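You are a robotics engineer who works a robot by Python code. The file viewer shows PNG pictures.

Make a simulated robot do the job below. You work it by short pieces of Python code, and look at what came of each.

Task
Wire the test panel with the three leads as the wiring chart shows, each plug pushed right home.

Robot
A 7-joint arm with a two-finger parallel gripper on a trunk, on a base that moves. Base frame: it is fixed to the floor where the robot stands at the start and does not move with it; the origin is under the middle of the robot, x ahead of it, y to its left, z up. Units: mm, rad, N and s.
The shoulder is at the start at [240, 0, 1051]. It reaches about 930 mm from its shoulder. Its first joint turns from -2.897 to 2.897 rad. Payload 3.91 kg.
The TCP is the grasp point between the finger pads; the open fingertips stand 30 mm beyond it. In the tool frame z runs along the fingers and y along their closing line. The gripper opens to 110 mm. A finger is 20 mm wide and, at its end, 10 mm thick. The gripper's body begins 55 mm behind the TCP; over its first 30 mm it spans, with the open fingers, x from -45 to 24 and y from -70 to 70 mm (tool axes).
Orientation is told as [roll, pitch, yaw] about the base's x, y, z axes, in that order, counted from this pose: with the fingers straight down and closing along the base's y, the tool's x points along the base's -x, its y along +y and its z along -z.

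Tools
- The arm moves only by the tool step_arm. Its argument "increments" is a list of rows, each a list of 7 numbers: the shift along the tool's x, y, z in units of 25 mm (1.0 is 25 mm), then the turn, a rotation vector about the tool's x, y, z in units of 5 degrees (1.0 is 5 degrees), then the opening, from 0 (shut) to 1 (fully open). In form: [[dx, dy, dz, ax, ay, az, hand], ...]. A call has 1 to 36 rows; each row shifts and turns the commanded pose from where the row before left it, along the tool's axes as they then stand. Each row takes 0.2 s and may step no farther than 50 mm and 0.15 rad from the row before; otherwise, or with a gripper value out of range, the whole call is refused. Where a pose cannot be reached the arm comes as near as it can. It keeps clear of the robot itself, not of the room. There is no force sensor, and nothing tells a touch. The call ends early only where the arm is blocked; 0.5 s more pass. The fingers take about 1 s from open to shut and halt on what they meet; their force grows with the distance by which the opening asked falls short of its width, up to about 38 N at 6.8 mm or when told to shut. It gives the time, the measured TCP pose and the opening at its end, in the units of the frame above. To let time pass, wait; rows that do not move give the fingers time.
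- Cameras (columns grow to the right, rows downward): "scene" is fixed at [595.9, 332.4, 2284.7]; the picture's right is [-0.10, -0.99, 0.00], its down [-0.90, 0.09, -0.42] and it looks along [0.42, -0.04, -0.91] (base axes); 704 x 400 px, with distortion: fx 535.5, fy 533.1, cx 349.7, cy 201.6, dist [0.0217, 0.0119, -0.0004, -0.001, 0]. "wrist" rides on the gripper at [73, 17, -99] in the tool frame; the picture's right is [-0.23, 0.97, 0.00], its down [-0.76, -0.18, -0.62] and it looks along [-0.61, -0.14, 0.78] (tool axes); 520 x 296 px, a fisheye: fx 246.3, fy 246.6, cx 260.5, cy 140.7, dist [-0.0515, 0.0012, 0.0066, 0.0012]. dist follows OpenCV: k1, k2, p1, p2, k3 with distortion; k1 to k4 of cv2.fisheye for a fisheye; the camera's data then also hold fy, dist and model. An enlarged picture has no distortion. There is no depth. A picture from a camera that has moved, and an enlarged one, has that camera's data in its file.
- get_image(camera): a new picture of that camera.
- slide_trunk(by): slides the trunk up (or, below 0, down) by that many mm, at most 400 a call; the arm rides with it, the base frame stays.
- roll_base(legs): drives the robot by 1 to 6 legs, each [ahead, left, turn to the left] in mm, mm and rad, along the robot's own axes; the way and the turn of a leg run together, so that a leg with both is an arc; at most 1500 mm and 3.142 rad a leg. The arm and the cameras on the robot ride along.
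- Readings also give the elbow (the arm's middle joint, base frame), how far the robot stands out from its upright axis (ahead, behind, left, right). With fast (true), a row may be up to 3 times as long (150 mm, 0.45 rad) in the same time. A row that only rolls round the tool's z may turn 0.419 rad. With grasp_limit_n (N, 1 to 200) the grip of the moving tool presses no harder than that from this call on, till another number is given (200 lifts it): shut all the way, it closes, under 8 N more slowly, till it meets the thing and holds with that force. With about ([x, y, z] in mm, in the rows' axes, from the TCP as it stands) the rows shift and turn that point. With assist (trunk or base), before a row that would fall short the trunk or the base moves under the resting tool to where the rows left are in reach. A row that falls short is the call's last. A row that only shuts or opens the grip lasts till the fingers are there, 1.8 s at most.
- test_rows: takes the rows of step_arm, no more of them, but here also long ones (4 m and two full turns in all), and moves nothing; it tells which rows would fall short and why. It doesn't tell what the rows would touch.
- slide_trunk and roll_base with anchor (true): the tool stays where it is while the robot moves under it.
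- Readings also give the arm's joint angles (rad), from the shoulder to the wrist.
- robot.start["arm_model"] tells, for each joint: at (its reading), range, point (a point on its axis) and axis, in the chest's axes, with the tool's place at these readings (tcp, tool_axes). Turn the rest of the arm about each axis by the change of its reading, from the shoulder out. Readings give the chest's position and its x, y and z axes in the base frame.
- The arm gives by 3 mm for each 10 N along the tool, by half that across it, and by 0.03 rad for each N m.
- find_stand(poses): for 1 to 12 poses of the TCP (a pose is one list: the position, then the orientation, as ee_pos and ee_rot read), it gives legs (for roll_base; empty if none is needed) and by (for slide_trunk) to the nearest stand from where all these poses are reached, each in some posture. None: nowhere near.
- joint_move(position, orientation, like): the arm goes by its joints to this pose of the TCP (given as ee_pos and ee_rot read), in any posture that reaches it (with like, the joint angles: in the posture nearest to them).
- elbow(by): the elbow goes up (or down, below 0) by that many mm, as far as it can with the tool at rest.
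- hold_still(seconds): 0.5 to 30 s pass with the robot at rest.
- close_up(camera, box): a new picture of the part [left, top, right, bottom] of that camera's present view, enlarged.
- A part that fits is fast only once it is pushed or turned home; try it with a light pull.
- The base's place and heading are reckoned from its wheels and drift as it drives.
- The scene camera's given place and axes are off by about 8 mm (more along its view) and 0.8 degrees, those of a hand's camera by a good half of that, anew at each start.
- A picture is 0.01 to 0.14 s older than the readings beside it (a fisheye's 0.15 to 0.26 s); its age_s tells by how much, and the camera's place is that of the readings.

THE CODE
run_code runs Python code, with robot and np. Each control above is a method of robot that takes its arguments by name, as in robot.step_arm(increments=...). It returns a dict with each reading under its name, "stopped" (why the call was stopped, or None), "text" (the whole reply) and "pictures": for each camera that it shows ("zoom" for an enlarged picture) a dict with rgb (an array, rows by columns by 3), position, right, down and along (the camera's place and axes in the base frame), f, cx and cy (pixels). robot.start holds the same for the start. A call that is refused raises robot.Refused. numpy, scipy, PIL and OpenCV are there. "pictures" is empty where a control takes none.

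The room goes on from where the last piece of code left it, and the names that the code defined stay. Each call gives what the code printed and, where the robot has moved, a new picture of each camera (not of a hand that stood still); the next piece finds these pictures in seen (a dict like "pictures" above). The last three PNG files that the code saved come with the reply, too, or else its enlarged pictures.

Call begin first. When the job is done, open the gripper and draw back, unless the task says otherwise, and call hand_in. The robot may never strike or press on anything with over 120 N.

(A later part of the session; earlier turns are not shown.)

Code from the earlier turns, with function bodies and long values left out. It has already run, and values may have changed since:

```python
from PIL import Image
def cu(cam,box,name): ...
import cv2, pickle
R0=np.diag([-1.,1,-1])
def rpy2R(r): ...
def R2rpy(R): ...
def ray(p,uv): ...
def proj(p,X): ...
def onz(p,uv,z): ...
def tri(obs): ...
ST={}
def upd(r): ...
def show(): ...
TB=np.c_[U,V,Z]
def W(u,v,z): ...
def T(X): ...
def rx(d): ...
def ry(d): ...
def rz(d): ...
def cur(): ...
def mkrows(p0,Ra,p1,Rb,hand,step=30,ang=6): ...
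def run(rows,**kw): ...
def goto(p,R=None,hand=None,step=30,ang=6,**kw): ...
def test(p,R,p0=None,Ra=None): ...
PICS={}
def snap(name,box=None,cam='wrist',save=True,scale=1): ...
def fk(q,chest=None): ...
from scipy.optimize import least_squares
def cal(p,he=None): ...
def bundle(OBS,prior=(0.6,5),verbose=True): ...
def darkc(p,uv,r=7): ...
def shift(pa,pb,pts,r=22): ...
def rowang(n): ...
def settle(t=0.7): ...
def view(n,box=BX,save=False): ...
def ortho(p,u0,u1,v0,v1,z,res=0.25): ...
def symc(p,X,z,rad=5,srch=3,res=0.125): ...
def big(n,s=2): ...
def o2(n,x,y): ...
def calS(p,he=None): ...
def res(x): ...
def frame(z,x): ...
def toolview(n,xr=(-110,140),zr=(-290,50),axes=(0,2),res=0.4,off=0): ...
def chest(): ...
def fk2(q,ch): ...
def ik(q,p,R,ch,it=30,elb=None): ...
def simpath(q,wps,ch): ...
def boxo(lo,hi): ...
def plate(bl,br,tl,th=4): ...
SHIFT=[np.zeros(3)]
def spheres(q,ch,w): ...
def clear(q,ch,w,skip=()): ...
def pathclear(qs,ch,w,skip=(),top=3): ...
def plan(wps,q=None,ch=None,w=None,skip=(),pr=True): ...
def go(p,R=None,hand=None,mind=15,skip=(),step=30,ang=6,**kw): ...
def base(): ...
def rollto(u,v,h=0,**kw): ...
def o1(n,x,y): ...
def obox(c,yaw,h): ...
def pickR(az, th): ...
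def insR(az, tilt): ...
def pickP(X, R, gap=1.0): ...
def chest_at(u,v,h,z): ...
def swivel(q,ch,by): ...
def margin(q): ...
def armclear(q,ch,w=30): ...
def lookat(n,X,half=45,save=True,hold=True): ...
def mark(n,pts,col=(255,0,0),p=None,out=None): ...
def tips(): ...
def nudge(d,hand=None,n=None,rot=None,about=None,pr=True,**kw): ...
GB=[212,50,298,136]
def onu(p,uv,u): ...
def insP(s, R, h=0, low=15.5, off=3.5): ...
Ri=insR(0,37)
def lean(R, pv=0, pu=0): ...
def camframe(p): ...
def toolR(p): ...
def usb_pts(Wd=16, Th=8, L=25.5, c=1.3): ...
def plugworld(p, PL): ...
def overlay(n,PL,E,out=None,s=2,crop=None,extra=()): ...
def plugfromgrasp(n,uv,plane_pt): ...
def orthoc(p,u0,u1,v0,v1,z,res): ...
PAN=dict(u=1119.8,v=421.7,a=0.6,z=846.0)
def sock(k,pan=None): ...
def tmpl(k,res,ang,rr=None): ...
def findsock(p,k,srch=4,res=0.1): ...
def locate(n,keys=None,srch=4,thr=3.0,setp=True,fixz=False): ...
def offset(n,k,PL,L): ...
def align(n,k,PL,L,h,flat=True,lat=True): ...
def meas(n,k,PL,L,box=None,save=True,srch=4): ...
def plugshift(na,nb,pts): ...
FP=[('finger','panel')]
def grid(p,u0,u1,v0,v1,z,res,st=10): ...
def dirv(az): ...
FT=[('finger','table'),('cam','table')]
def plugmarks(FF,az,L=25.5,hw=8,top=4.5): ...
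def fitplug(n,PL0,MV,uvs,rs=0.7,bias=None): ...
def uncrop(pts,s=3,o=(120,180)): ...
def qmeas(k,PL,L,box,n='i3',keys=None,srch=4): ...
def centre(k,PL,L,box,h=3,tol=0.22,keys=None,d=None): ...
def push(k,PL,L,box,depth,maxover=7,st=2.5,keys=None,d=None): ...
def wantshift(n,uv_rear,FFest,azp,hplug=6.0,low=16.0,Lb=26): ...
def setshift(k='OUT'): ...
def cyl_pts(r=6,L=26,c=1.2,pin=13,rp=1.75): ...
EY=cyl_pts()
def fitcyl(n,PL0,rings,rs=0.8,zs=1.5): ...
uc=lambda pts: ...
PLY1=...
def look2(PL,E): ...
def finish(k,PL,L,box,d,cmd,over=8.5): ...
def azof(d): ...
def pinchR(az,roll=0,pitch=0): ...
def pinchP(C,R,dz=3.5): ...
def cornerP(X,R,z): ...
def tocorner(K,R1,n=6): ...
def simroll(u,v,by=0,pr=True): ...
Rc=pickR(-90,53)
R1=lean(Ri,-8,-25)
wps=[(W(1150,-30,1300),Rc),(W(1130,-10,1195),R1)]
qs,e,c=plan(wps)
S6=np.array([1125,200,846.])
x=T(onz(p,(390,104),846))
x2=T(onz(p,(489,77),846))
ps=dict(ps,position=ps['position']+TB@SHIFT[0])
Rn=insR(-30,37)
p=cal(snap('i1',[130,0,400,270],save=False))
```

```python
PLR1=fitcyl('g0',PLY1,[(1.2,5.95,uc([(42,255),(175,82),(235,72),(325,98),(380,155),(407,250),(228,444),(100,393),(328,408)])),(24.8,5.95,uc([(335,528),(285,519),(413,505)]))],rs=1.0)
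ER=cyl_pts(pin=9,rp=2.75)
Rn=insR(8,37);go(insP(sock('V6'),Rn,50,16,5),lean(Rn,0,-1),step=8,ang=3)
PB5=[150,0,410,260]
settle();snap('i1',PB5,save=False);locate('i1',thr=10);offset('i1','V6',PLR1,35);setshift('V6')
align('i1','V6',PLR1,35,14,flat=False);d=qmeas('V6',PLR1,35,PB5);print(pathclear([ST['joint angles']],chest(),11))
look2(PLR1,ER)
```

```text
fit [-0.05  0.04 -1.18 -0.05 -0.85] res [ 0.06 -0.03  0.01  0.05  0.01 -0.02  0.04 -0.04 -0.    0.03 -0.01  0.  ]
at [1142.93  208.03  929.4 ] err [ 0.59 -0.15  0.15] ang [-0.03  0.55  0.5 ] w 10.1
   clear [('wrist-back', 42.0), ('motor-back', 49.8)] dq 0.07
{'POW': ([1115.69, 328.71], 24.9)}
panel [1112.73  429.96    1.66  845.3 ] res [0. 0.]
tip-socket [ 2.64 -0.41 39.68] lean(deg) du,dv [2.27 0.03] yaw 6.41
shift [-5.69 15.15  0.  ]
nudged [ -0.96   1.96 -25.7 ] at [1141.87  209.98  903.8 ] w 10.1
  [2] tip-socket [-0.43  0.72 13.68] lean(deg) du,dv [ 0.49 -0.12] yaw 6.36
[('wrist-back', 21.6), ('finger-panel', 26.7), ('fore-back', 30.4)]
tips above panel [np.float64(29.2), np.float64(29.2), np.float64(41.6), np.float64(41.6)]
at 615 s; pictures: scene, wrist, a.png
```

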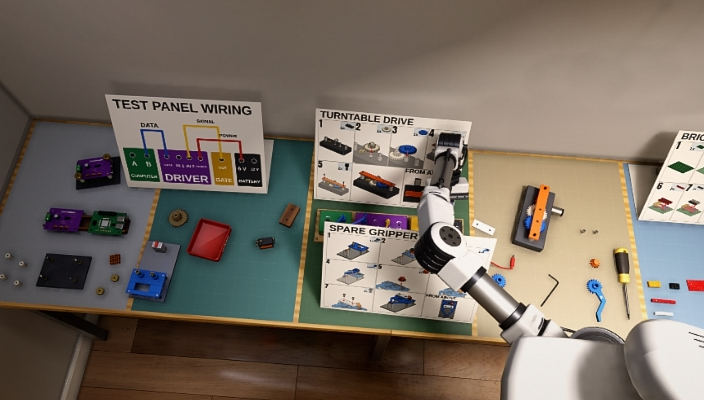

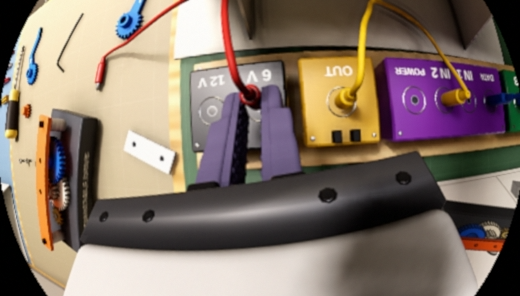

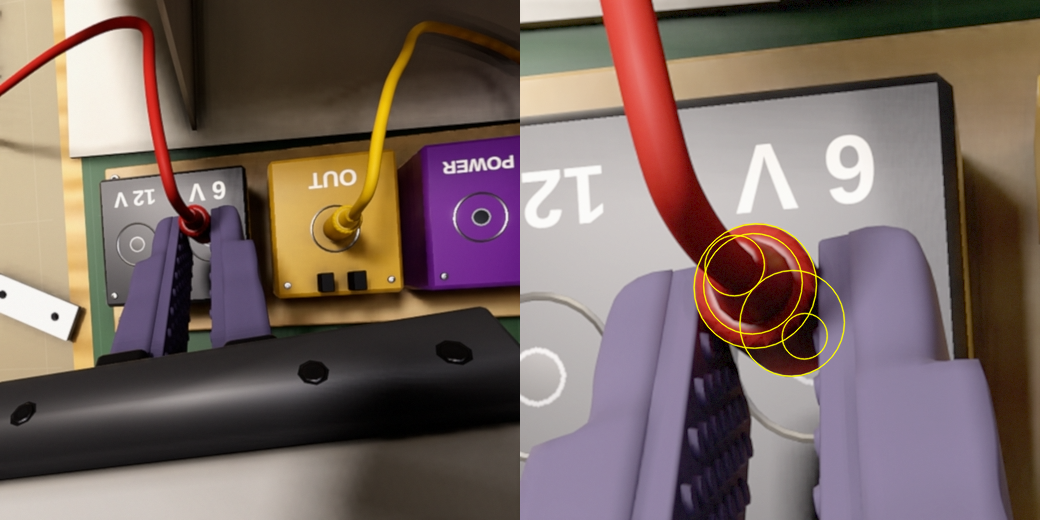

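```python
PB5=[180,0,450,270]
d=centre('V6',PLR1,35,PB5,d=d,tol=0.55)
if np.abs(d[:2]).max()<0.8: d,cmd=push('V6',PLR1,35,PB5,8.5,maxover=5.5,d=d)
look2(PLR1,ER)
```

```text
[2] tip-socket [-0.31  0.05  4.5 ] lean(deg) du,dv [ 0.47 -0.18] yaw 6.36
  [2] tip-socket [ 0.66 -0.95  2.32] lean(deg) du,dv [ 0.56 -0.11] yaw 6.37
  [2] tip-socket [ 0.68 -0.86  3.62] lean(deg) du,dv [ 0.55 -0.16] yaw 6.37
  [2] tip-socket [0.58 0.15 2.35] lean(deg) du,dv [ 0.55 -0.14] yaw 6.38
  [2] tip-socket [-0.35 -0.02  3.44] lean(deg) du,dv [ 0.52 -0.09] yaw 6.38
cmd 0.9  [2] tip-socket [-0.4   0.01  0.06] lean(deg) du,dv [ 0.52 -0.1 ] yaw 6.36
cmd -1.6  [2] tip-socket [-0.66 -0.11 -1.18] lean(deg) du,dv [ 0.57 -0.25] yaw 6.38
cmd -4.1  [2] tip-socket [-0.7  -0.14 -2.99] lean(deg) du,dv [ 0.55 -0.28] yaw 6.41
cmd -6.6  [2] tip-socket [-0.63 -0.11 -4.38] lean(deg) du,dv [0.08 0.  ] yaw 6.47
cmd -9.1  [2] tip-socket [-0.61 -0.09 -5.68] lean(deg) du,dv [-0.08 -0.11] yaw 6.49
cmd -11.6  [2] tip-socket [-0.53 -0.12 -9.48] lean(deg) du,dv [ 0.01 -0.08] yaw 6.47
tips above panel [np.float64(3.9), np.float64(3.9), np.float64(16.4), np.float64(16.4)]
at 628 s; pictures: scene, wrist, a.png
```

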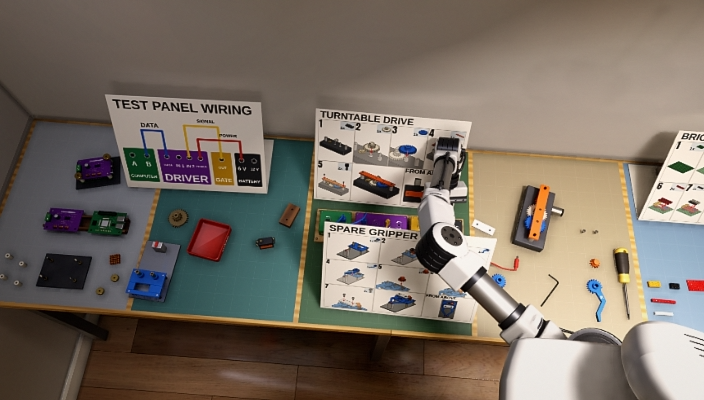

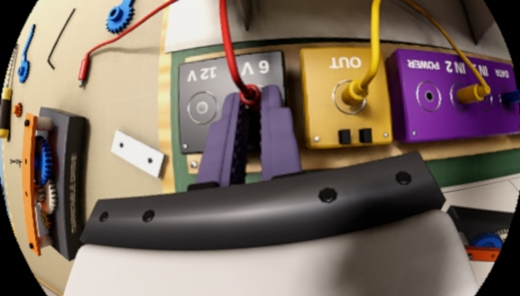

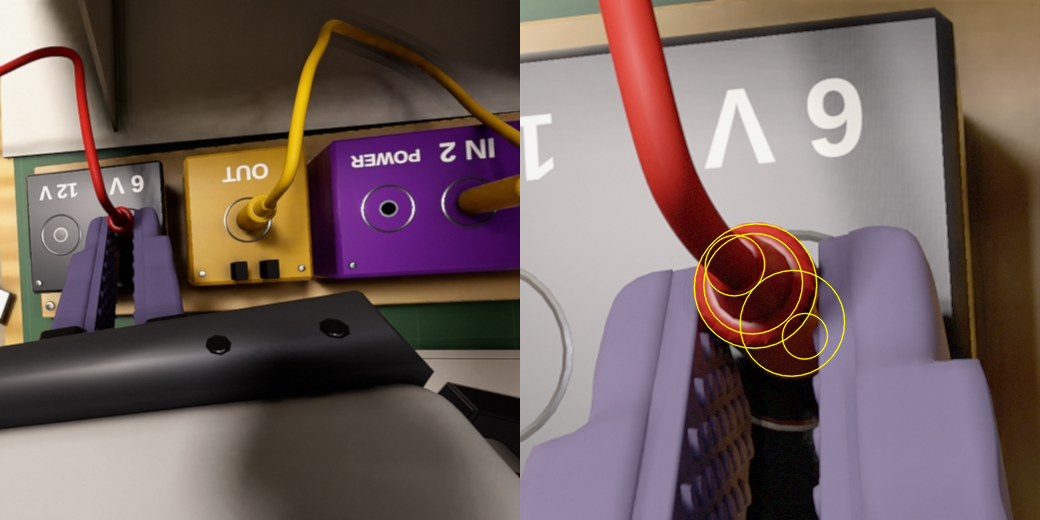

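```python
d=finish('V6',PLR1,35,PB5,d,cmd)
nudge([0,0,0],hand=0.22)
P,R=cur();go(P+W(12,2,60),R,mind=4,step=10,skip=FP)
go(W(1175,150,1040),lean(Ri,0,-22),step=20)
go(W(1150,60,1100),TB@R0,step=25,hand=0.6)
rollto(350,-225)
go(W(1020,-30,970),TB@rz(20)@R0);p=lookat('r1',W(1050,10,806),43);wv=cal(snap('r1b',[130,0,400,270]));show()
```

```text
cmd -13.8  [2] tip-socket [-0.58 -0.1  -9.85] lean(deg) du,dv [-0.21 -0.15] yaw 6.48
cmd -16.0  [2] tip-socket [-0.57 -0.08 -9.91] lean(deg) du,dv [-0.27 -0.12] yaw 6.47
cmd -18.2  [2] tip-socket [-0.63 -0.04 -9.96] lean(deg) du,dv [-0.58 -0.15] yaw 6.44
tips above panel [np.float64(3.0), np.float64(3.0)]
pull  [2] tip-socket [-0.47 -0.12 -9.93] lean(deg) du,dv [ 0.36 -0.04] yaw 6.48
nudged [-0.    1.73 -0.8 ] at [1140.62  210.16  877.6 ] w 24.5
at [1152.75  211.1   939.1 ] err [ 0.12 -1.06  1.5 ] ang [-0.09 -0.11 -0.1 ] w 24.5
   clear [('wrist-back', 8.4), ('fore-back', 16.9)] dq 0.02
at [1176.26  148.55 1038.2 ] err [ 1.26 -1.45 -1.8 ] ang [ 0.3   0.13 -0.19] w 24.5
   clear [('wrist-back', 29.1), ('fore-back', 37.6)] dq 0.04
at [1147.63   59.97 1102.  ] err [-2.37 -0.03  2.  ] ang [ 0.23 -0.04 -0.17] w 66.0
   clear [('motor-back', 105.5), ('finger-back', 115.1)] dq 0.14
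base [ 348.64 -225.34   -0.01]
at [1018.6  -28.9  970.8] err [-1.4  1.1  0.8] ang [-0.11 -0.02 -0.23] w 66.0
   clear [('body-front', 64.6), ('finger-turnbar', 83.3)] dq 0.01
{'time_s': 644.6, 'ee_pos': [997.8, -206.9, 970.7], 'ee_rot': [-0.002, 0.0, 0.169], 'gripper_width': 66.0, 'joint angles': [-1.391, 1.737, 1.651, 1.911, -1.703, -1.44, -0.853], 'elbow': [700.5, -7.0, 1219.5], 'robot x, y, heading': [303.5, -283.1, -0.182], 'trunk travel left (down, up)': [-674.0, 8.0], 'stands out': [717.0, 340.0, 414.0, 340.0]}
at 645 s; pictures: scene, wrist, r1.png, r1b.png
```

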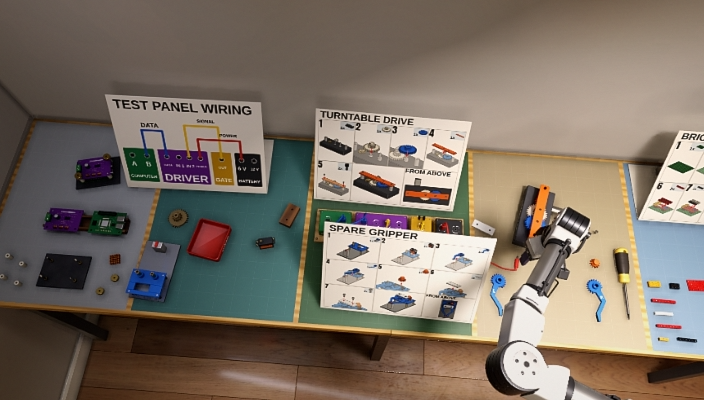

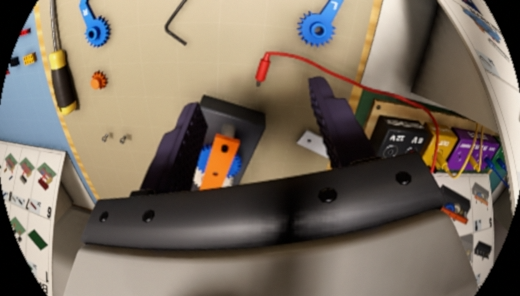

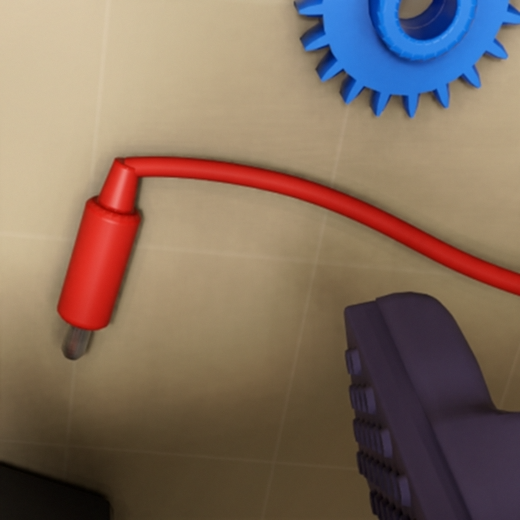

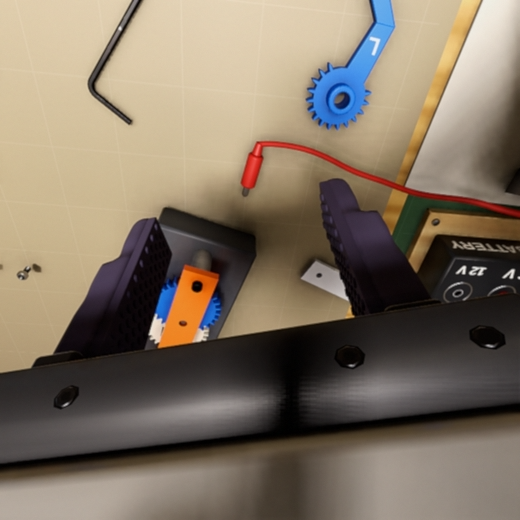

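```python
tip=T(onz(p,(73,357),806.5));boot=T(onz(p,(124,164),806.5));az=azof(tip-boot);FF=boot+dirv(az)*35;print(tip,boot,az,FF,np.linalg.norm(tip-boot))
claw=T(onz(wv,(340,98),812));print(claw);SHIFT[0]=np.array([-3.47,16.26,0])+[claw[0]-996.4,claw[1]-36.1,0];print(SHIFT[0])
Rp=pickR(az,53);Pp=pickP(W(*(FF-16*dirv(az))),Rp,0.5)
wps=[(Pp+[0,0,80],Rp),(Pp+[0,0,15],Rp)];plan(wps+[(Pp,Rp)],w=26,skip=FT)
go(*wps[0],hand=0.24);go(*wps[1],step=12,skip=FT,mind=10);show()
lookat('r3',W(*FF)+W(-12,0,8),43);mark('r3',[W(*FF),W(*(FF-26*dirv(az)))]+tips())
```

```text
[1070.77  -24.63  806.5 ] [1027.72  -19.37  806.5 ] -6.96275998198257 [1062.46  -23.61  806.5 ] 43.37176083994931
[990.04  29.74 812.  ]
[-9.83  9.9   0.  ]
plan err 0.0 q [-1.85  1.23  2.    2.11 -0.64 -0.54 -0.52] limit margin 0.33 j 4 elbow [ 528.01  103.26 1026.68] [('cam-claw', 4.9), ('finger-clawhub', 21.7), ('body-clawhub', 24.4), ('finger-claw', 25.3)]
at [1029.32  -20.69  906.6 ] err [ 0.55 -1.19 -0.44] ang [0.2  0.18 0.44] w 26.2
   clear [('body-front', 42.1), ('finger-turnbar', 42.9)] dq 0.02
at [1028.79  -18.86  841.5 ] err [ 0.02  0.64 -0.54] ang [-0.04 -0.35 -0.16] w 26.2
   clear [('cam-claw', 19.9), ('finger-clawhub', 34.0)] dq 0.01
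{'time_s': 649.2, 'ee_pos': [1009.6, -198.7, 841.5], 'ee_rot': [0.002, -0.931, -0.302], 'gripper_width': 26.2, 'joint angles': [-1.862, 1.239, 1.988, 2.128, -0.656, -0.539, -0.511], 'elbow': [534.8, 9.3, 1038.9], 'robot x, y, heading': [303.5, -283.1, -0.182], 'trunk travel left (down, up)': [-676.0, 6.0], 'stands out': [710.0, 340.0, 405.0, 340.0]}
at 650 s; pictures: scene, wrist, r3.png
```

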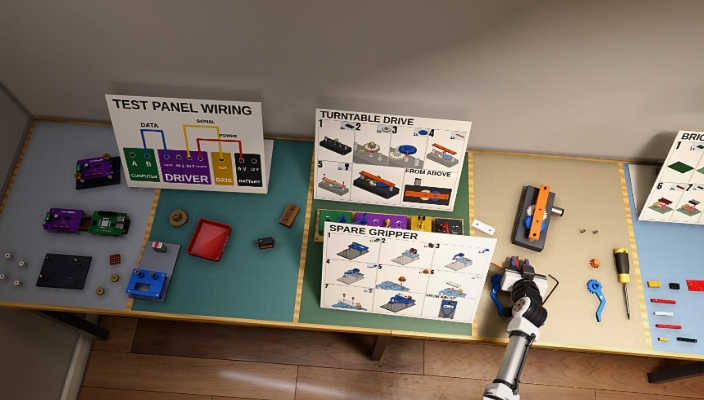

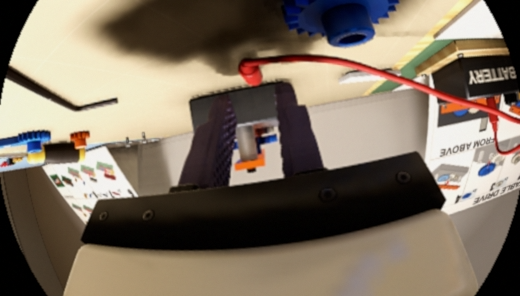

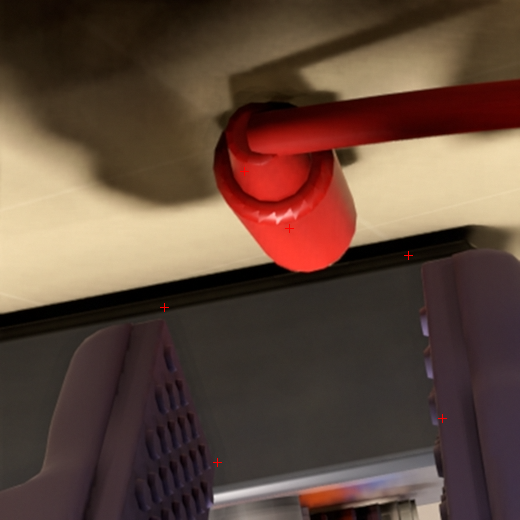

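```python
sh=wantshift('r3',(274,162),FF,az)
nudge([sh[0],sh[1],0],rot=1.0*dirv(az+90),about=[10,0,30],n=2);nudge([0,0,sh[2]+1.0]);settle();snap('r4',GB,save=False);overlay('r4',PLR1,ER,s=1);print([T(x) for x in tips()[2:]])
```

```text
rear [1037.03  -17.43  806.3 ] shift [ -0.03   1.64 -15.35]
nudged [0.55 0.91 1.7 ] at [1029.25  -17.96  843.3 ] w 26.2
nudged [ -0.04  -0.92 -14.6 ] at [1029.21  -18.89  828.7 ] w 26.2
[array([1045.04,  -33.99,  802.73]), array([1048.18,   -7.98,  802.76])]
at 652 s; pictures: scene, wrist, r4.png
```

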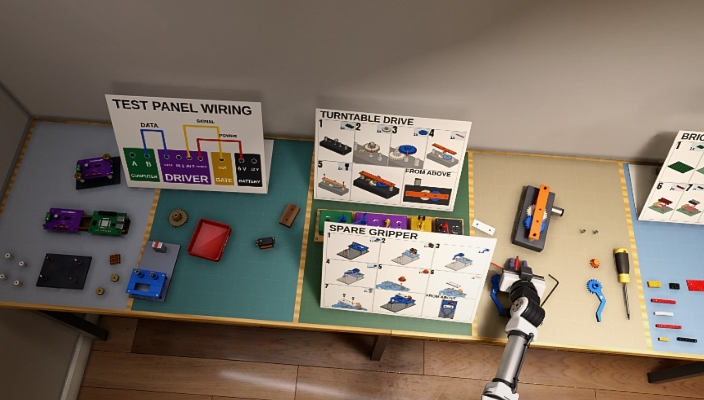

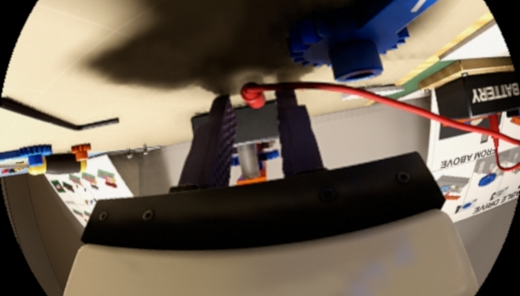

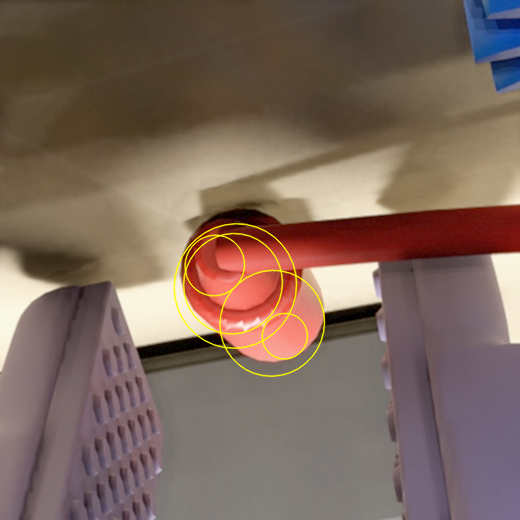

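```python
nudge([0,0.4,-1.7])
for h in (0.17,0.13): nudge([0,0,0],hand=h,n=2,pr=False)
nudge([0,0,0],hand=0.0);settle();snap('rg',GB,save=False);print(ST['gripper_width'])
assert 9.5<ST['gripper_width']<11.5
nudge([0,0,25]);R=cur()[1]
go(W(1055,-15,930),R,step=10,skip=FT)
go(W(1090,0,980),lean(Ri,0,-65),step=12,ang=4)
go(W(1140,30,1010),lean(Ri,0,-37),step=12,ang=4)
go(W(1165,120,1030),lean(Ri,0,-37),step=12,ang=4)
settle();snap('r6',GB,save=False)
Image.fromarray(np.hstack([overlay('rg',PLR1,ER,'',s=1),overlay('r6',PLR1,ER,'',s=1)])).save('a.png');show()
q,ch=simroll(465,110,50)
```

```text
nudged [-1.25  1.91 -3.7 ] at [1027.85  -16.99  825.3 ] w 26.2
nudged [0. 0. 0.] at [1027.89  -17.19  825.3 ] w 10.4
10.4
nudged [ 3.06  1.66 26.7 ] at [1030.95  -15.53  852.  ] w 10.4
at [1054.79  -14.84  930.3 ] err [-0.21  0.16  0.3 ] ang [0. 0. 0.] w 10.3
   clear [('finger-turnbar', 30.3), ('cam-claw', 31.5)] dq 0.01
at [1088.67    1.44  979.3 ] err [-1.33  1.44 -0.7 ] ang [-0.1   0.29 -0.02] w 10.3
   clear [('body-front', 33.8), ('finger-turnbar', 43.2)] dq 0.03
at [1140.62   28.56 1010.7 ] err [ 0.62 -1.44  0.7 ] ang [ 0.03  0.17 -0.34] w 10.3
   clear [('body-front', 32.7), ('cam-front', 44.2)] dq 0.01
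at [1164.7   118.16 1029.7 ] err [-0.3  -1.84 -0.3 ] ang [-0.05  0.07  0.11] w 10.3
   clear [('cam-front', 71.9), ('body-front', 108.4)] dq 0.01
{'time_s': 666.5, 'ee_pos': [1166.9, -88.0, 1028.6], 'ee_rot': [-0.003, -0.001, -0.174], 'gripper_width': 10.3, 'joint angles': [-1.014, 1.751, 1.698, 0.935, -1.792, -1.576, 0.082], 'elbow': [809.5, -88.1, 1222.6], 'robot x, y, heading': [303.5, -283.1, -0.182], 'trunk travel left (down, up)': [-676.0, 6.0], 'stands out': [858.0, 340.0, 405.0, 340.0]}
[ 815.02   32.64 1274.48] (('fore', 'front'), 154) 0.23 0.0
[ 810.79   92.37 1306.8 ] (('fore', 'front'), 164) 0.14 0.0
[ 816.95  143.07 1332.26] (('fore', 'front'), 172) 0.06 0.0
[ 829.85  189.96 1351.9 ] (('fore', 'front'), 178) 0.0 0.0
[ 847.59  245.77 1353.7 ] (('fore', 'front'), 180) 0.0 0.0
[ 873.28  295.16 1356.03] (('wrist', 'front'), 178) 0.0 0.0
[ 905.75  339.04 1357.57] (('wrist', 'front'), 176) 0.0 0.0
at 667 s; pictures: scene, wrist, a.png
```

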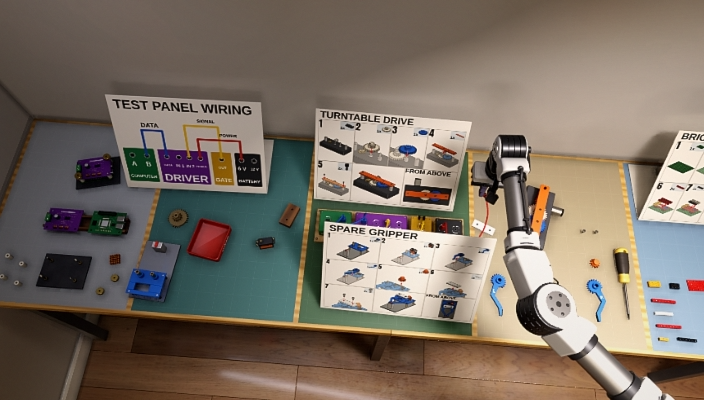

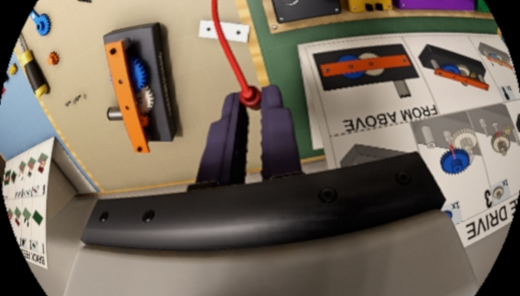

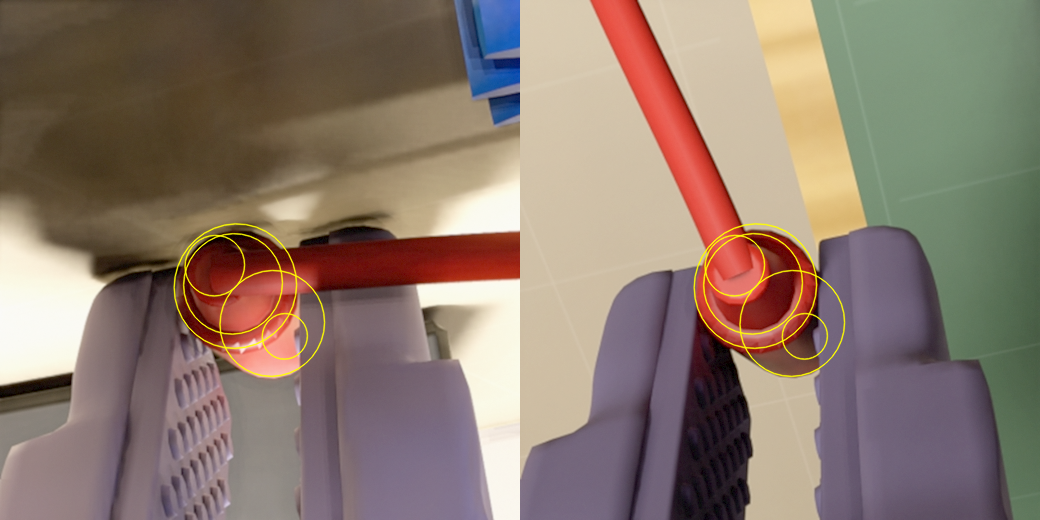

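```python
upd(robot.elbow(by=25));rollto(465,95,anchor=True);show();print(T(cur()[0]))
SHIFT[0]=np.array([-7.,14,0]);SP=np.array([1118,328,846.])
Rn=insR(-6,38)
wps=[(W(1160,250,1015),lean(Rn,0,-15)),(insP(SP,Rn,80),lean(Rn,0,-4))];qs,e,c=plan(wps);plan([(insP(SP,Rn,0,16,5),Rn)],q=qs[-1],skip=FP)
for w_ in wps: go(*w_,step=10,ang=3)
settle(1);snap('g0',GB,save=False);p=cal(snap('i1',[100,0,370,270]))
Image.fromarray(np.hstack([overlay('g0',PLR1,ER,'',3,(160,200,330,400)),overlay('g0',PLR1,[],'',3,(160,200,330,400))])).save('a.png');show()
```

```text
base [468.41  94.98  -0.  ]
{'time_s': 674.8, 'ee_pos': [1172.4, -84.1, 1027.5], 'ee_rot': [-0.003, 0.001, -0.169], 'gripper_width': 10.3, 'joint angles': [-1.023, 2.098, 1.754, 1.939, -2.023, -1.236, -0.798], 'elbow': [950.2, 181.5, 1336.5], 'robot x, y, heading': [477.8, 11.5, -0.18], 'trunk travel left (down, up)': [-677.0, 6.0], 'stands out': [750.0, 340.0, 340.0, 340.0]}
[1169.01  122.48 1027.5 ]
plan err 0.0 q [-1.01  1.88  2.04  1.44 -2.06 -1.76 -0.16] limit margin 0.07 j 2 elbow [ 921.85  373.06 1256.9 ] [('wrist-back', 64.4), ('motor-back', 70.1), ('fore-back', 74.1), ('neck-back', 74.5)]
plan err 0.0 q [-0.94  1.74  2.14  1.34 -2.   -1.73 -0.15] limit margin 0.25 j 6 elbow [ 945.99  366.69 1203.2 ] [('wrist-back', 10.7), ('fore-back', 20.2), ('neck-back', 22.1), ('motor-back', 24.4)]
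at [1158.49  249.6  1015.1 ] err [-1.51 -0.4   0.1 ] ang [ 0.19 -0.21 -0.18] w 10.3
   clear [('cam-front', 91.1), ('motor-back', 95.5)] dq 0.12
at [1141.55  324.29  962.1 ] err [ 0.83 -1.32  3.12] ang [-0.26  0.27  0.36] w 10.3
   clear [('wrist-back', 63.4), ('motor-back', 70.1)] dq 0.01
{'time_s': 681.9, 'ee_pos': [1180.8, 119.4, 962.3], 'ee_rot': [0.004, 0.597, -0.274], 'gripper_width': 10.3, 'joint angles': [-1.045, 1.801, 1.923, 1.436, -1.977, -1.848, -0.206], 'elbow': [968.4, 220.2, 1232.4], 'robot x, y, heading': [477.9, 11.6, -0.18], 'trunk travel left (down, up)': [-677.0, 6.0], 'stands out': [844.0, 340.0, 362.0, 340.0]}
at 682 s; pictures: scene, wrist, i1.png, a.png
```

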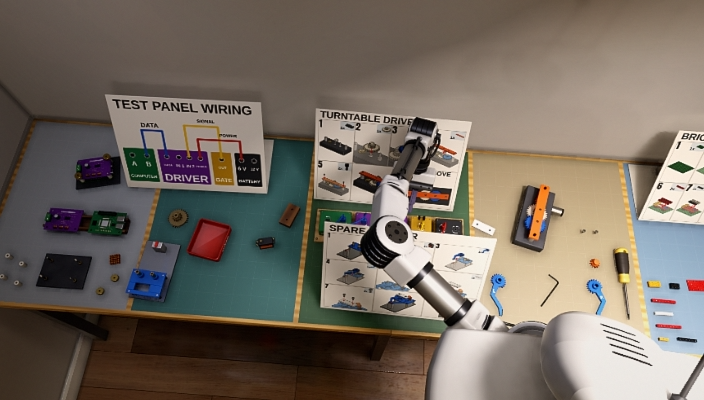

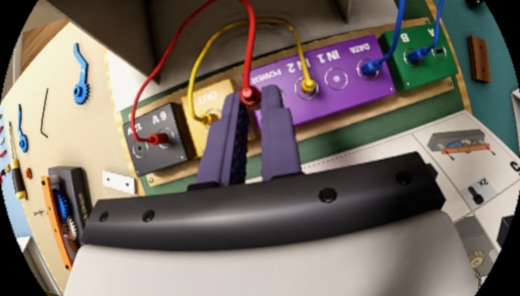

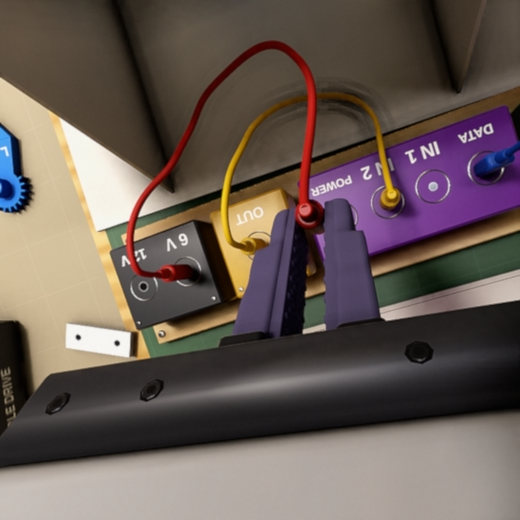

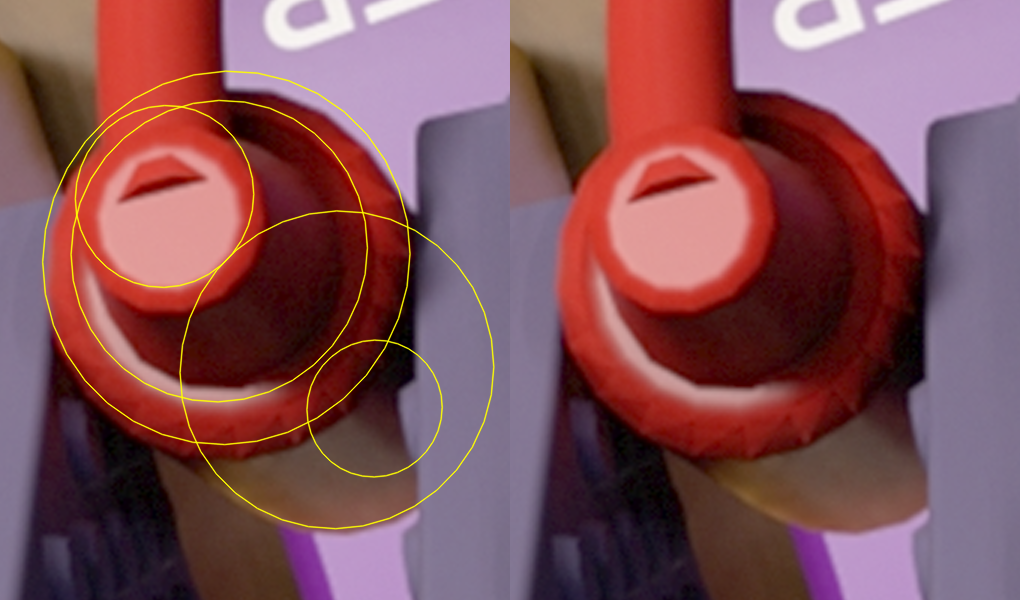

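```python
PLR2=fitcyl('g0',PLR1,[(1.2,5.95,uc([(47,275),(62,195),(240,90),(320,110),(380,168),(410,262),(228,458),(100,402),(328,424)])),(24.8,5.95,uc([(340,533),(285,524),(413,510)]))],rs=1.3)
x=T(onz(p,(433,186),846));x2=T(onz(p,(143,288),846));print(x,x2)
PAN.update(a=float(np.degrees(np.arctan2(x2[0]-x[0],x[1]-x2[1]))),z=846.0);PAN.update(u=x[0]-np.sin(np.radians(PAN['a']))*35.7,v=x[1]+35.7)
locate('i1',keys=['IN1','V12'],thr=8)
def lab(k,pan=None):
    pan=pan or PAN;a=np.radians(pan['a']);return sock(k,pan)-24*np.array([np.cos(a),np.sin(a),0])
def hp(im):
    g=im.min(2).astype(np.float32);return cv2.GaussianBlur(g,(0,0),1.5)-cv2.GaussianBlur(g,(0,0),14)
REF={}
for k in('IN1','DATA','OUT','V6','POW'):
    g=lab(k);REF[k]=hp(ortho(p,g[0]-12,g[0]+12,g[1]-20,g[1]+20,g[2],0.15)[0])[40:-40,33:-33]
Image.fromarray(np.clip(128+np.hstack(list(REF.values()))*1.5,0,255).astype(np.uint8)).save('b.png')
def findlab(p,k):
    g=lab(k);c=proj(p,W(*g))
    if not(15<c[0]<505 and 15<c[1]<505): return None,0
    im,us,vs=ortho(p,g[0]-12,g[0]+12,g[1]-20,g[1]+20,g[2],0.15);mm=cv2.matchTemplate(hp(im),REF[k],cv2.TM_CCOEFF_NORMED);_,s_,_,loc=cv2.minMaxLoc(mm)
    return g+[-(loc[1]-40)*.15,-(loc[0]-33)*.15,0],s_
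locate0=locate
def locate(n,keys=None,srch=4,thr=10,setp=True):
    p=cal(PICS[n]);F={}
    for k in('A','IN1','V12'):
        x,s_=findsock(p,k,srch)
        if x is not None and s_>12: F[k]=(x,s_,lambda pan,k=k:sock(k,pan))
    for k in REF:
        x,s_=findlab(p,k)
        if x is not None and s_>.6: F['l'+k]=(x,s_,lambda pan,k=k:lab(k,pan))
    print({k:(f[0][:2].round(2).tolist(),round(f[1],2)) for k,f in F.items()})
    if not F: return None
    obs={k:proj(p,W(*f[0])) for k,f in F.items()}
    def res(x):
        pan=dict(zip('uvaz',x));return np.r_[np.ravel([(T(onz(p,obs[k],pan['z']))-F[k][2](pan))[:2]/.12 for k in obs]),(x[2]-PAN['a'])/.3,(x[3]-PAN['z'])/1.5]
    s=least_squares(res,[PAN[k] for k in 'uvaz'],loss='soft_l1');pan=dict(zip('uvaz',map(float,s.x)));print('panel',s.x,'res',s.fun[:-2]*.12)
    PAN.update(pan);return pan
offset('i1','POW',PLR2,35);setshift('POW')
align('i1','POW',PLR2,35,36,flat=False);PB6=[130,0,380,250]
settle();snap('i3',PB6,save=False);locate('i3');d,_=offset('i3','POW',PLR2,35);look2(PLR2,ER)
```

```text
fit [-0.39 -0.07  0.5   0.07  0.6 ] res [-0.01  0.09 -0.08  0.02 -0.01  0.01  0.04 -0.08 -0.01  0.02 -0.02 -0.01]
[1113.21  399.87  846.  ] [1122.3   171.78  846.  ]
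{'IN1': ([1113.21, 399.6], 8.3), 'V12': ([1120.99, 172.28], 13.7)}
panel [1111.89  435.45    1.97  845.33] res [ 0.01 -0.01 -0.01  0.01]
tip-socket [ 7.44 -8.31 70.61] lean(deg) du,dv [ 3.95 -0.24] yaw -7.98
shift [-9.24 20.61  0.  ]
nudged [ -3.78   8.67 -36.9 ] at [1137.88  332.98  925.4 ] w 10.3
{'IN1': ([1111.42, 399.77], 13.76), 'lIN1': ([1087.63, 398.8], 0.99), 'lDATA': ([1086.26, 434.48], 0.99), 'lOUT': ([1092.22, 269.62], 0.96), 'lV6': ([1094.46, 208.86], 0.99), 'lPOW': ([1089.88, 333.39], 0.62)}
panel [1110.18  435.41    2.07  845.2 ] res [-0.09  0.06  0.1  -0.05  0.02 -0.03 -0.01  0.01  0.02 -0.03 -0.03  0.05]
tip-socket [-0.22  0.43 35.46] lean(deg) du,dv [0.02 0.28] yaw -7.98
tips above panel [np.float64(50.6), np.float64(50.7), np.float64(63.0), np.float64(63.0)]
at 685 s; pictures: scene, wrist, b.png, a.png
```

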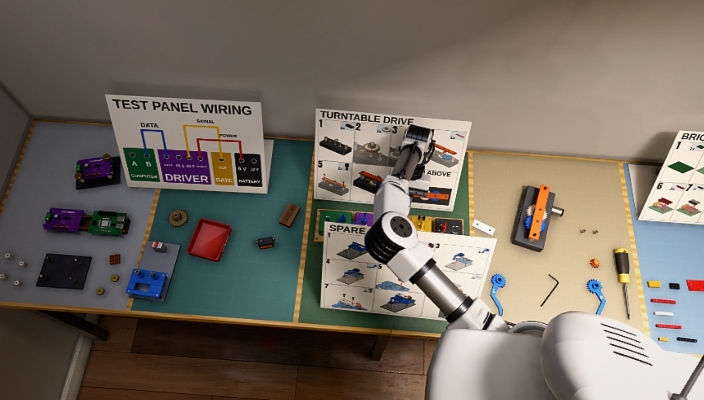

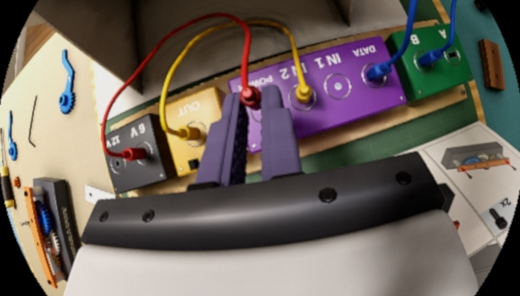

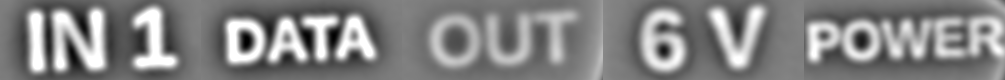

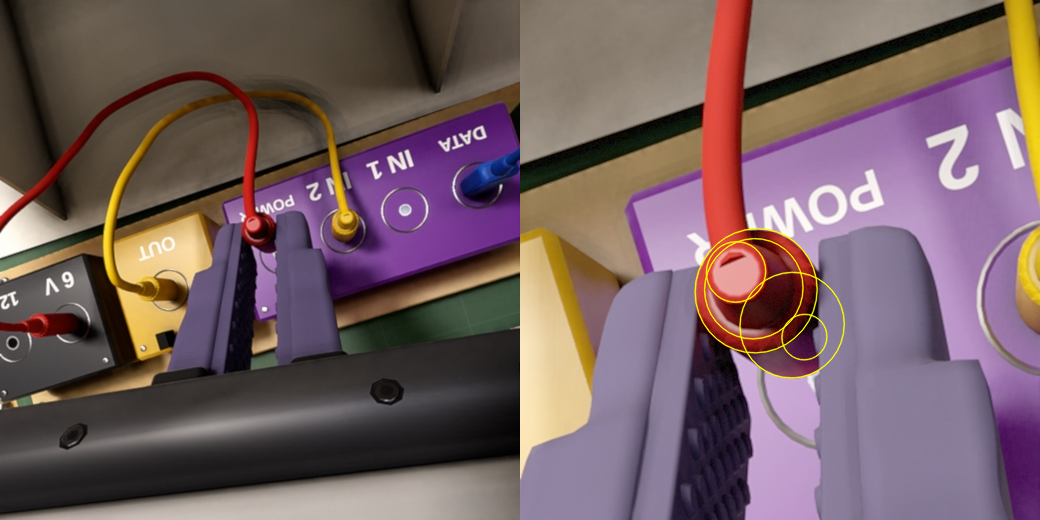

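```python
nudge([-d[0],-d[1],12-d[2]]);d=qmeas('POW',PLR2,35,PB6);print(pathclear([ST['joint angles']],chest(),11))
d=centre('POW',PLR2,35,PB6,d=d,tol=0.6)
if np.abs(d[:2]).max()<0.9: d,cmd=push('POW',PLR2,35,PB6,8.5,maxover=5.5,d=d)
look2(PLR2,ER)
```

```text
nudged [ -0.79  -0.14 -24.  ] at [1137.38  332.89  901.6 ] w 10.3
  [6] tip-socket [ 0.04 -0.56 11.41] lean(deg) du,dv [-0.06  0.29] yaw -7.98
[('wrist-back', 20.4), ('finger-panel', 26.0), ('fore-back', 30.1)]
  [5] tip-socket [1.4  0.75 2.06] lean(deg) du,dv [-0.02  0.29] yaw -7.99
  [6] tip-socket [-0.88 -0.68  2.98] lean(deg) du,dv [-0.04  0.16] yaw -7.9
  [5] tip-socket [-0.87 -0.72  2.99] lean(deg) du,dv [-0.04  0.16] yaw -7.92
  [5] tip-socket [0.03 0.22 3.99] lean(deg) du,dv [-0.07  0.39] yaw -8.01
cmd 1.5  [5] tip-socket [0.04 0.2  0.86] lean(deg) du,dv [0.   0.33] yaw -7.96
cmd -1.0  [5] tip-socket [-0.17 -0.2  -1.65] lean(deg) du,dv [0.08 0.14] yaw -7.93
cmd -3.5  [5] tip-socket [-0.1  -0.31 -2.48] lean(deg) du,dv [-0.14  0.23] yaw -7.98
cmd -6.0  [5] tip-socket [-0.13 -0.27 -3.43] lean(deg) du,dv [-0.08  0.16] yaw -7.95
cmd -8.5  [5] tip-socket [-0.07 -0.26 -4.87] lean(deg) du,dv [-0.11  0.21] yaw -7.97
cmd -11.0  [5] tip-socket [-0.11 -0.26 -5.94] lean(deg) du,dv [-0.25  0.15] yaw -7.92
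cmd -13.5  [4] tip-socket [ -0.11  -0.28 -10.01] lean(deg) du,dv [-0.4   0.13] yaw -7.93
tips above panel [np.float64(4.7), np.float64(4.7), np.float64(17.1), np.float64(17.1)]
at 699 s; pictures: scene, wrist, a.png
```

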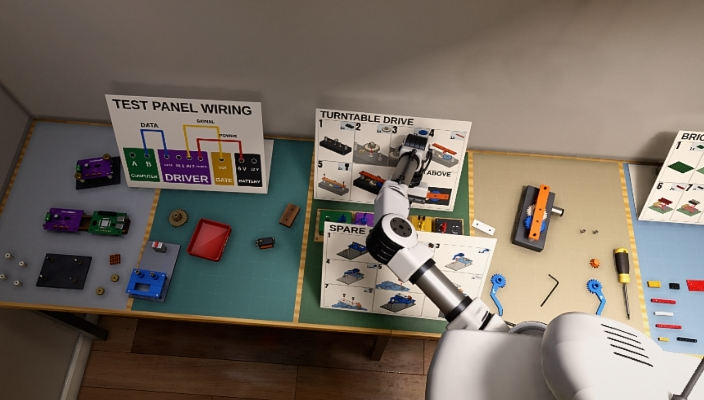

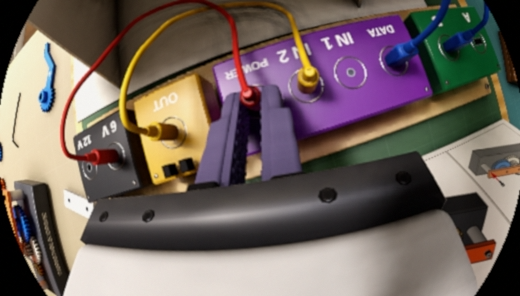

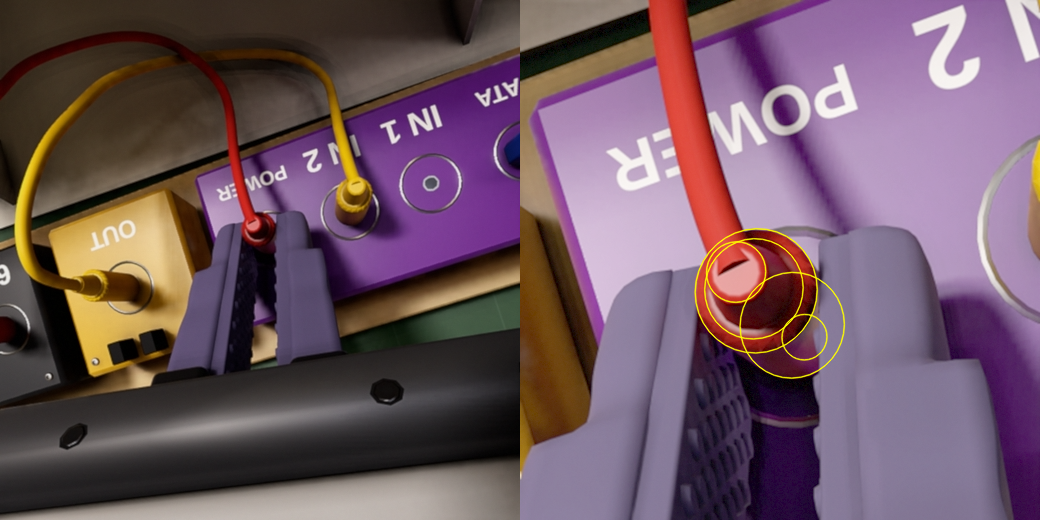

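```python
d=finish('POW',PLR2,35,PB6,d,cmd)
nudge([0,0,0],hand=0.18)
P,R=cur();go(P+W(14,0,60),R,mind=4,step=10,skip=FP)
go(W(1180,310,1040),lean(Ri,0,-20),step=20)
go(W(1170,200,1120),TB@R0,step=25,hand=0.9)
Rs=pickR(100,38);Ps=W(1175,100,905)
plan([(W(1190,60,1080),TB@rz(100)@R0),(Ps+[0,0,60],Rs),(Ps,Rs)],w=99);show()
```

```text
cmd -15.7  [5] tip-socket [-0.11 -0.27 -9.97] lean(deg) du,dv [-0.47  0.12] yaw -7.89
cmd -17.9  [4] tip-socket [ -0.12  -0.24 -10.04] lean(deg) du,dv [-0.67  0.22] yaw -7.92
tips above panel [np.float64(5.5), np.float64(5.5)]
pull  [5] tip-socket [ 0.01 -0.24 -9.88] lean(deg) du,dv [ 0.38 -0.15] yaw -7.91
nudged [-0.33  1.26 -1.  ] at [1136.3   334.42  878.8 ] w 19.4
at [1151.45  333.16  940.1 ] err [ 1.16 -1.27  1.3 ] ang [0. 0. 0.] w 19.4
   clear [('wrist-back', 8.4), ('fore-back', 18.0)] dq 0.01
at [1178.49  307.9  1040.6 ] err [-1.51 -2.1   0.6 ] ang [ 0.27 -0.03 -0.2 ] w 19.4
   clear [('wrist-back', 27.8), ('fore-back', 36.9)] dq 0.02
at [1172.16  204.19 1117.8 ] err [ 2.16  4.19 -2.2 ] ang [-0.01 -0.06  0.17] w 98.8
   clear [('motor-back', 98.3), ('finger-back', 111.0)] dq 0.21
plan err 0.0 q [-0.43  1.98  2.23  1.77 -1.74 -1.53 -2.89] limit margin 0.0 j 2 elbow [1031.14  212.19 1284.14] [('finger-back', 35.6), ('cam-turnbar', 56.4), ('finger-panel', 56.5), ('finger-white', 70.0)]
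{'time_s': 708.6, 'ee_pos': [1189.8, -4.2, 1117.8], 'ee_rot': [0.0, -0.001, -0.173], 'gripper_width': 98.8, 'joint angles': [-1.192, 1.923, 1.422, 1.806, -1.948, -1.623, -0.656], 'elbow': [923.1, 235.2, 1290.7], 'robot x, y, heading': [477.9, 11.6, -0.18], 'trunk travel left (down, up)': [-677.0, 6.0], 'stands out': [753.0, 340.0, 375.0, 340.0]}
at 709 s; pictures: scene, wrist, 939_zoom.png, 942_zoom.png, 945_zoom.png
```

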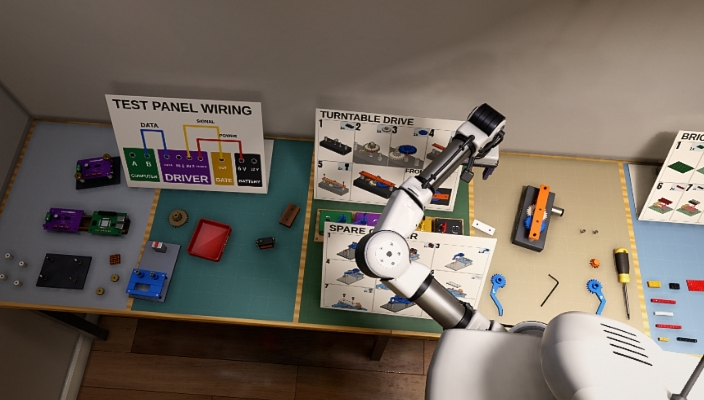

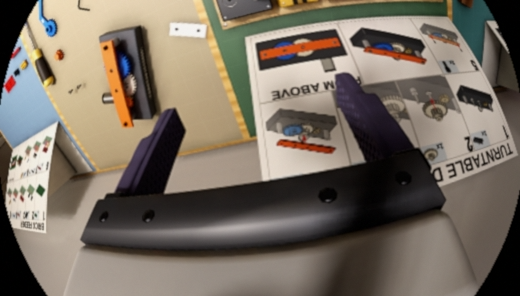

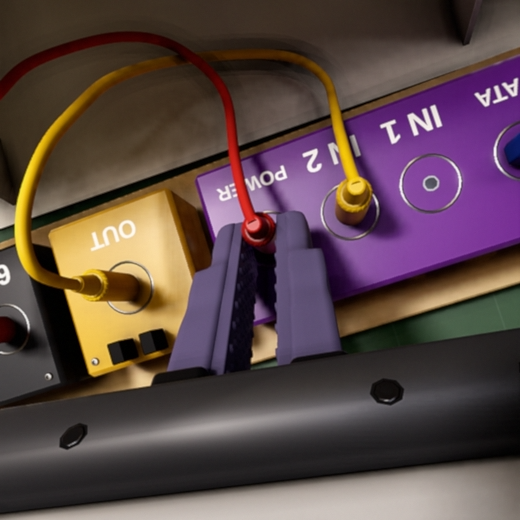

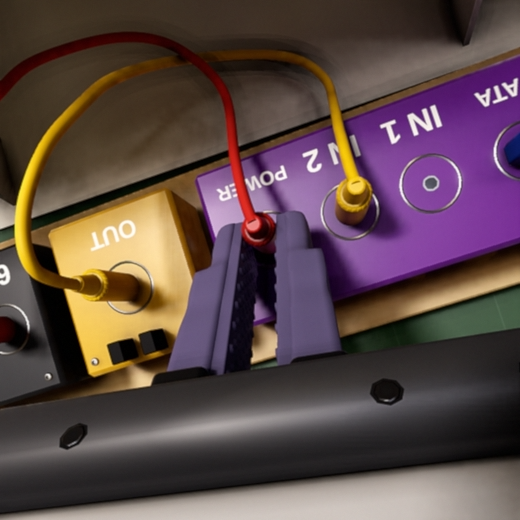

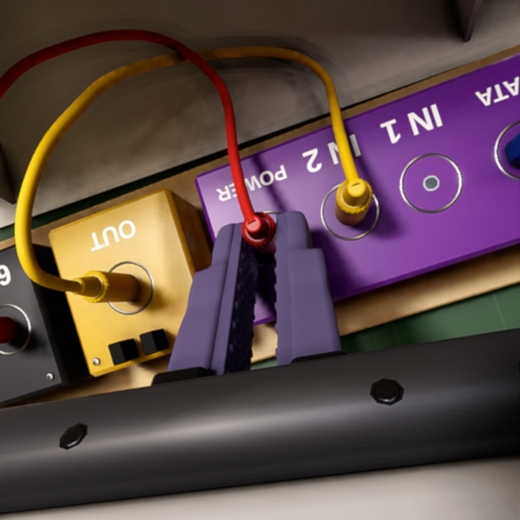

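```python
Rs=pickR(96,38);Ps=W(1175,100,908)
go(W(1190,100,1060),TB@rz(45)@R0,mind=25);go(W(1190,80,1020),TB@rz(92)@R0,mind=25)
go(W(1180,95,970),pickR(96,20),mind=25,step=15);go(Ps,Rs,mind=25,step=12);show()
lookat('f1',W(*sock('OUT'))+[0,0,15],42)
lookat('f2',W(*sock('IN2'))+[0,0,12],22,hold=False)
```

```text
at [1190.42   98.05 1060.7 ] err [ 0.42 -1.95  0.7 ] ang [0.09 0.07 0.26] w 98.8
   clear [('finger-back', 122.4), ('motor-back', 125.3)] dq 0.07
at [1188.88   78.17 1021.4 ] err [-1.12 -1.83  1.4 ] ang [-0.13 -0.1  -0.5 ] w 98.8
   clear [('finger-back', 88.5), ('body-back', 100.3)] dq 0.08
at [1179.48   96.2   969.9 ] err [-0.52  1.2  -0.1 ] ang [-0.06  0.06  0.16] w 98.8
   clear [('finger-back', 58.1), ('body-back', 90.3)] dq 0.04
at [1174.79  100.86  905.2 ] err [-0.21  0.86 -2.8 ] ang [ 0.04 -0.09  0.07] w 98.8
   clear [('finger-back', 39.1), ('finger-panel', 56.1)] dq 0.01
{'time_s': 715.8, 'ee_pos': [1174.3, -106.4, 905.2], 'ee_rot': [-0.002, -0.664, 1.502], 'gripper_width': 98.8, 'joint angles': [-0.55, 1.817, 2.035, 1.805, -1.536, -1.71, -2.871], 'elbow': [1054.4, 70.4, 1234.0], 'robot x, y, heading': [477.9, 11.6, -0.18], 'trunk travel left (down, up)': [-677.0, 6.0], 'stands out': [774.0, 340.0, 340.0, 340.0]}
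at 717 s; pictures: scene, wrist, f1.png, f2.png
```

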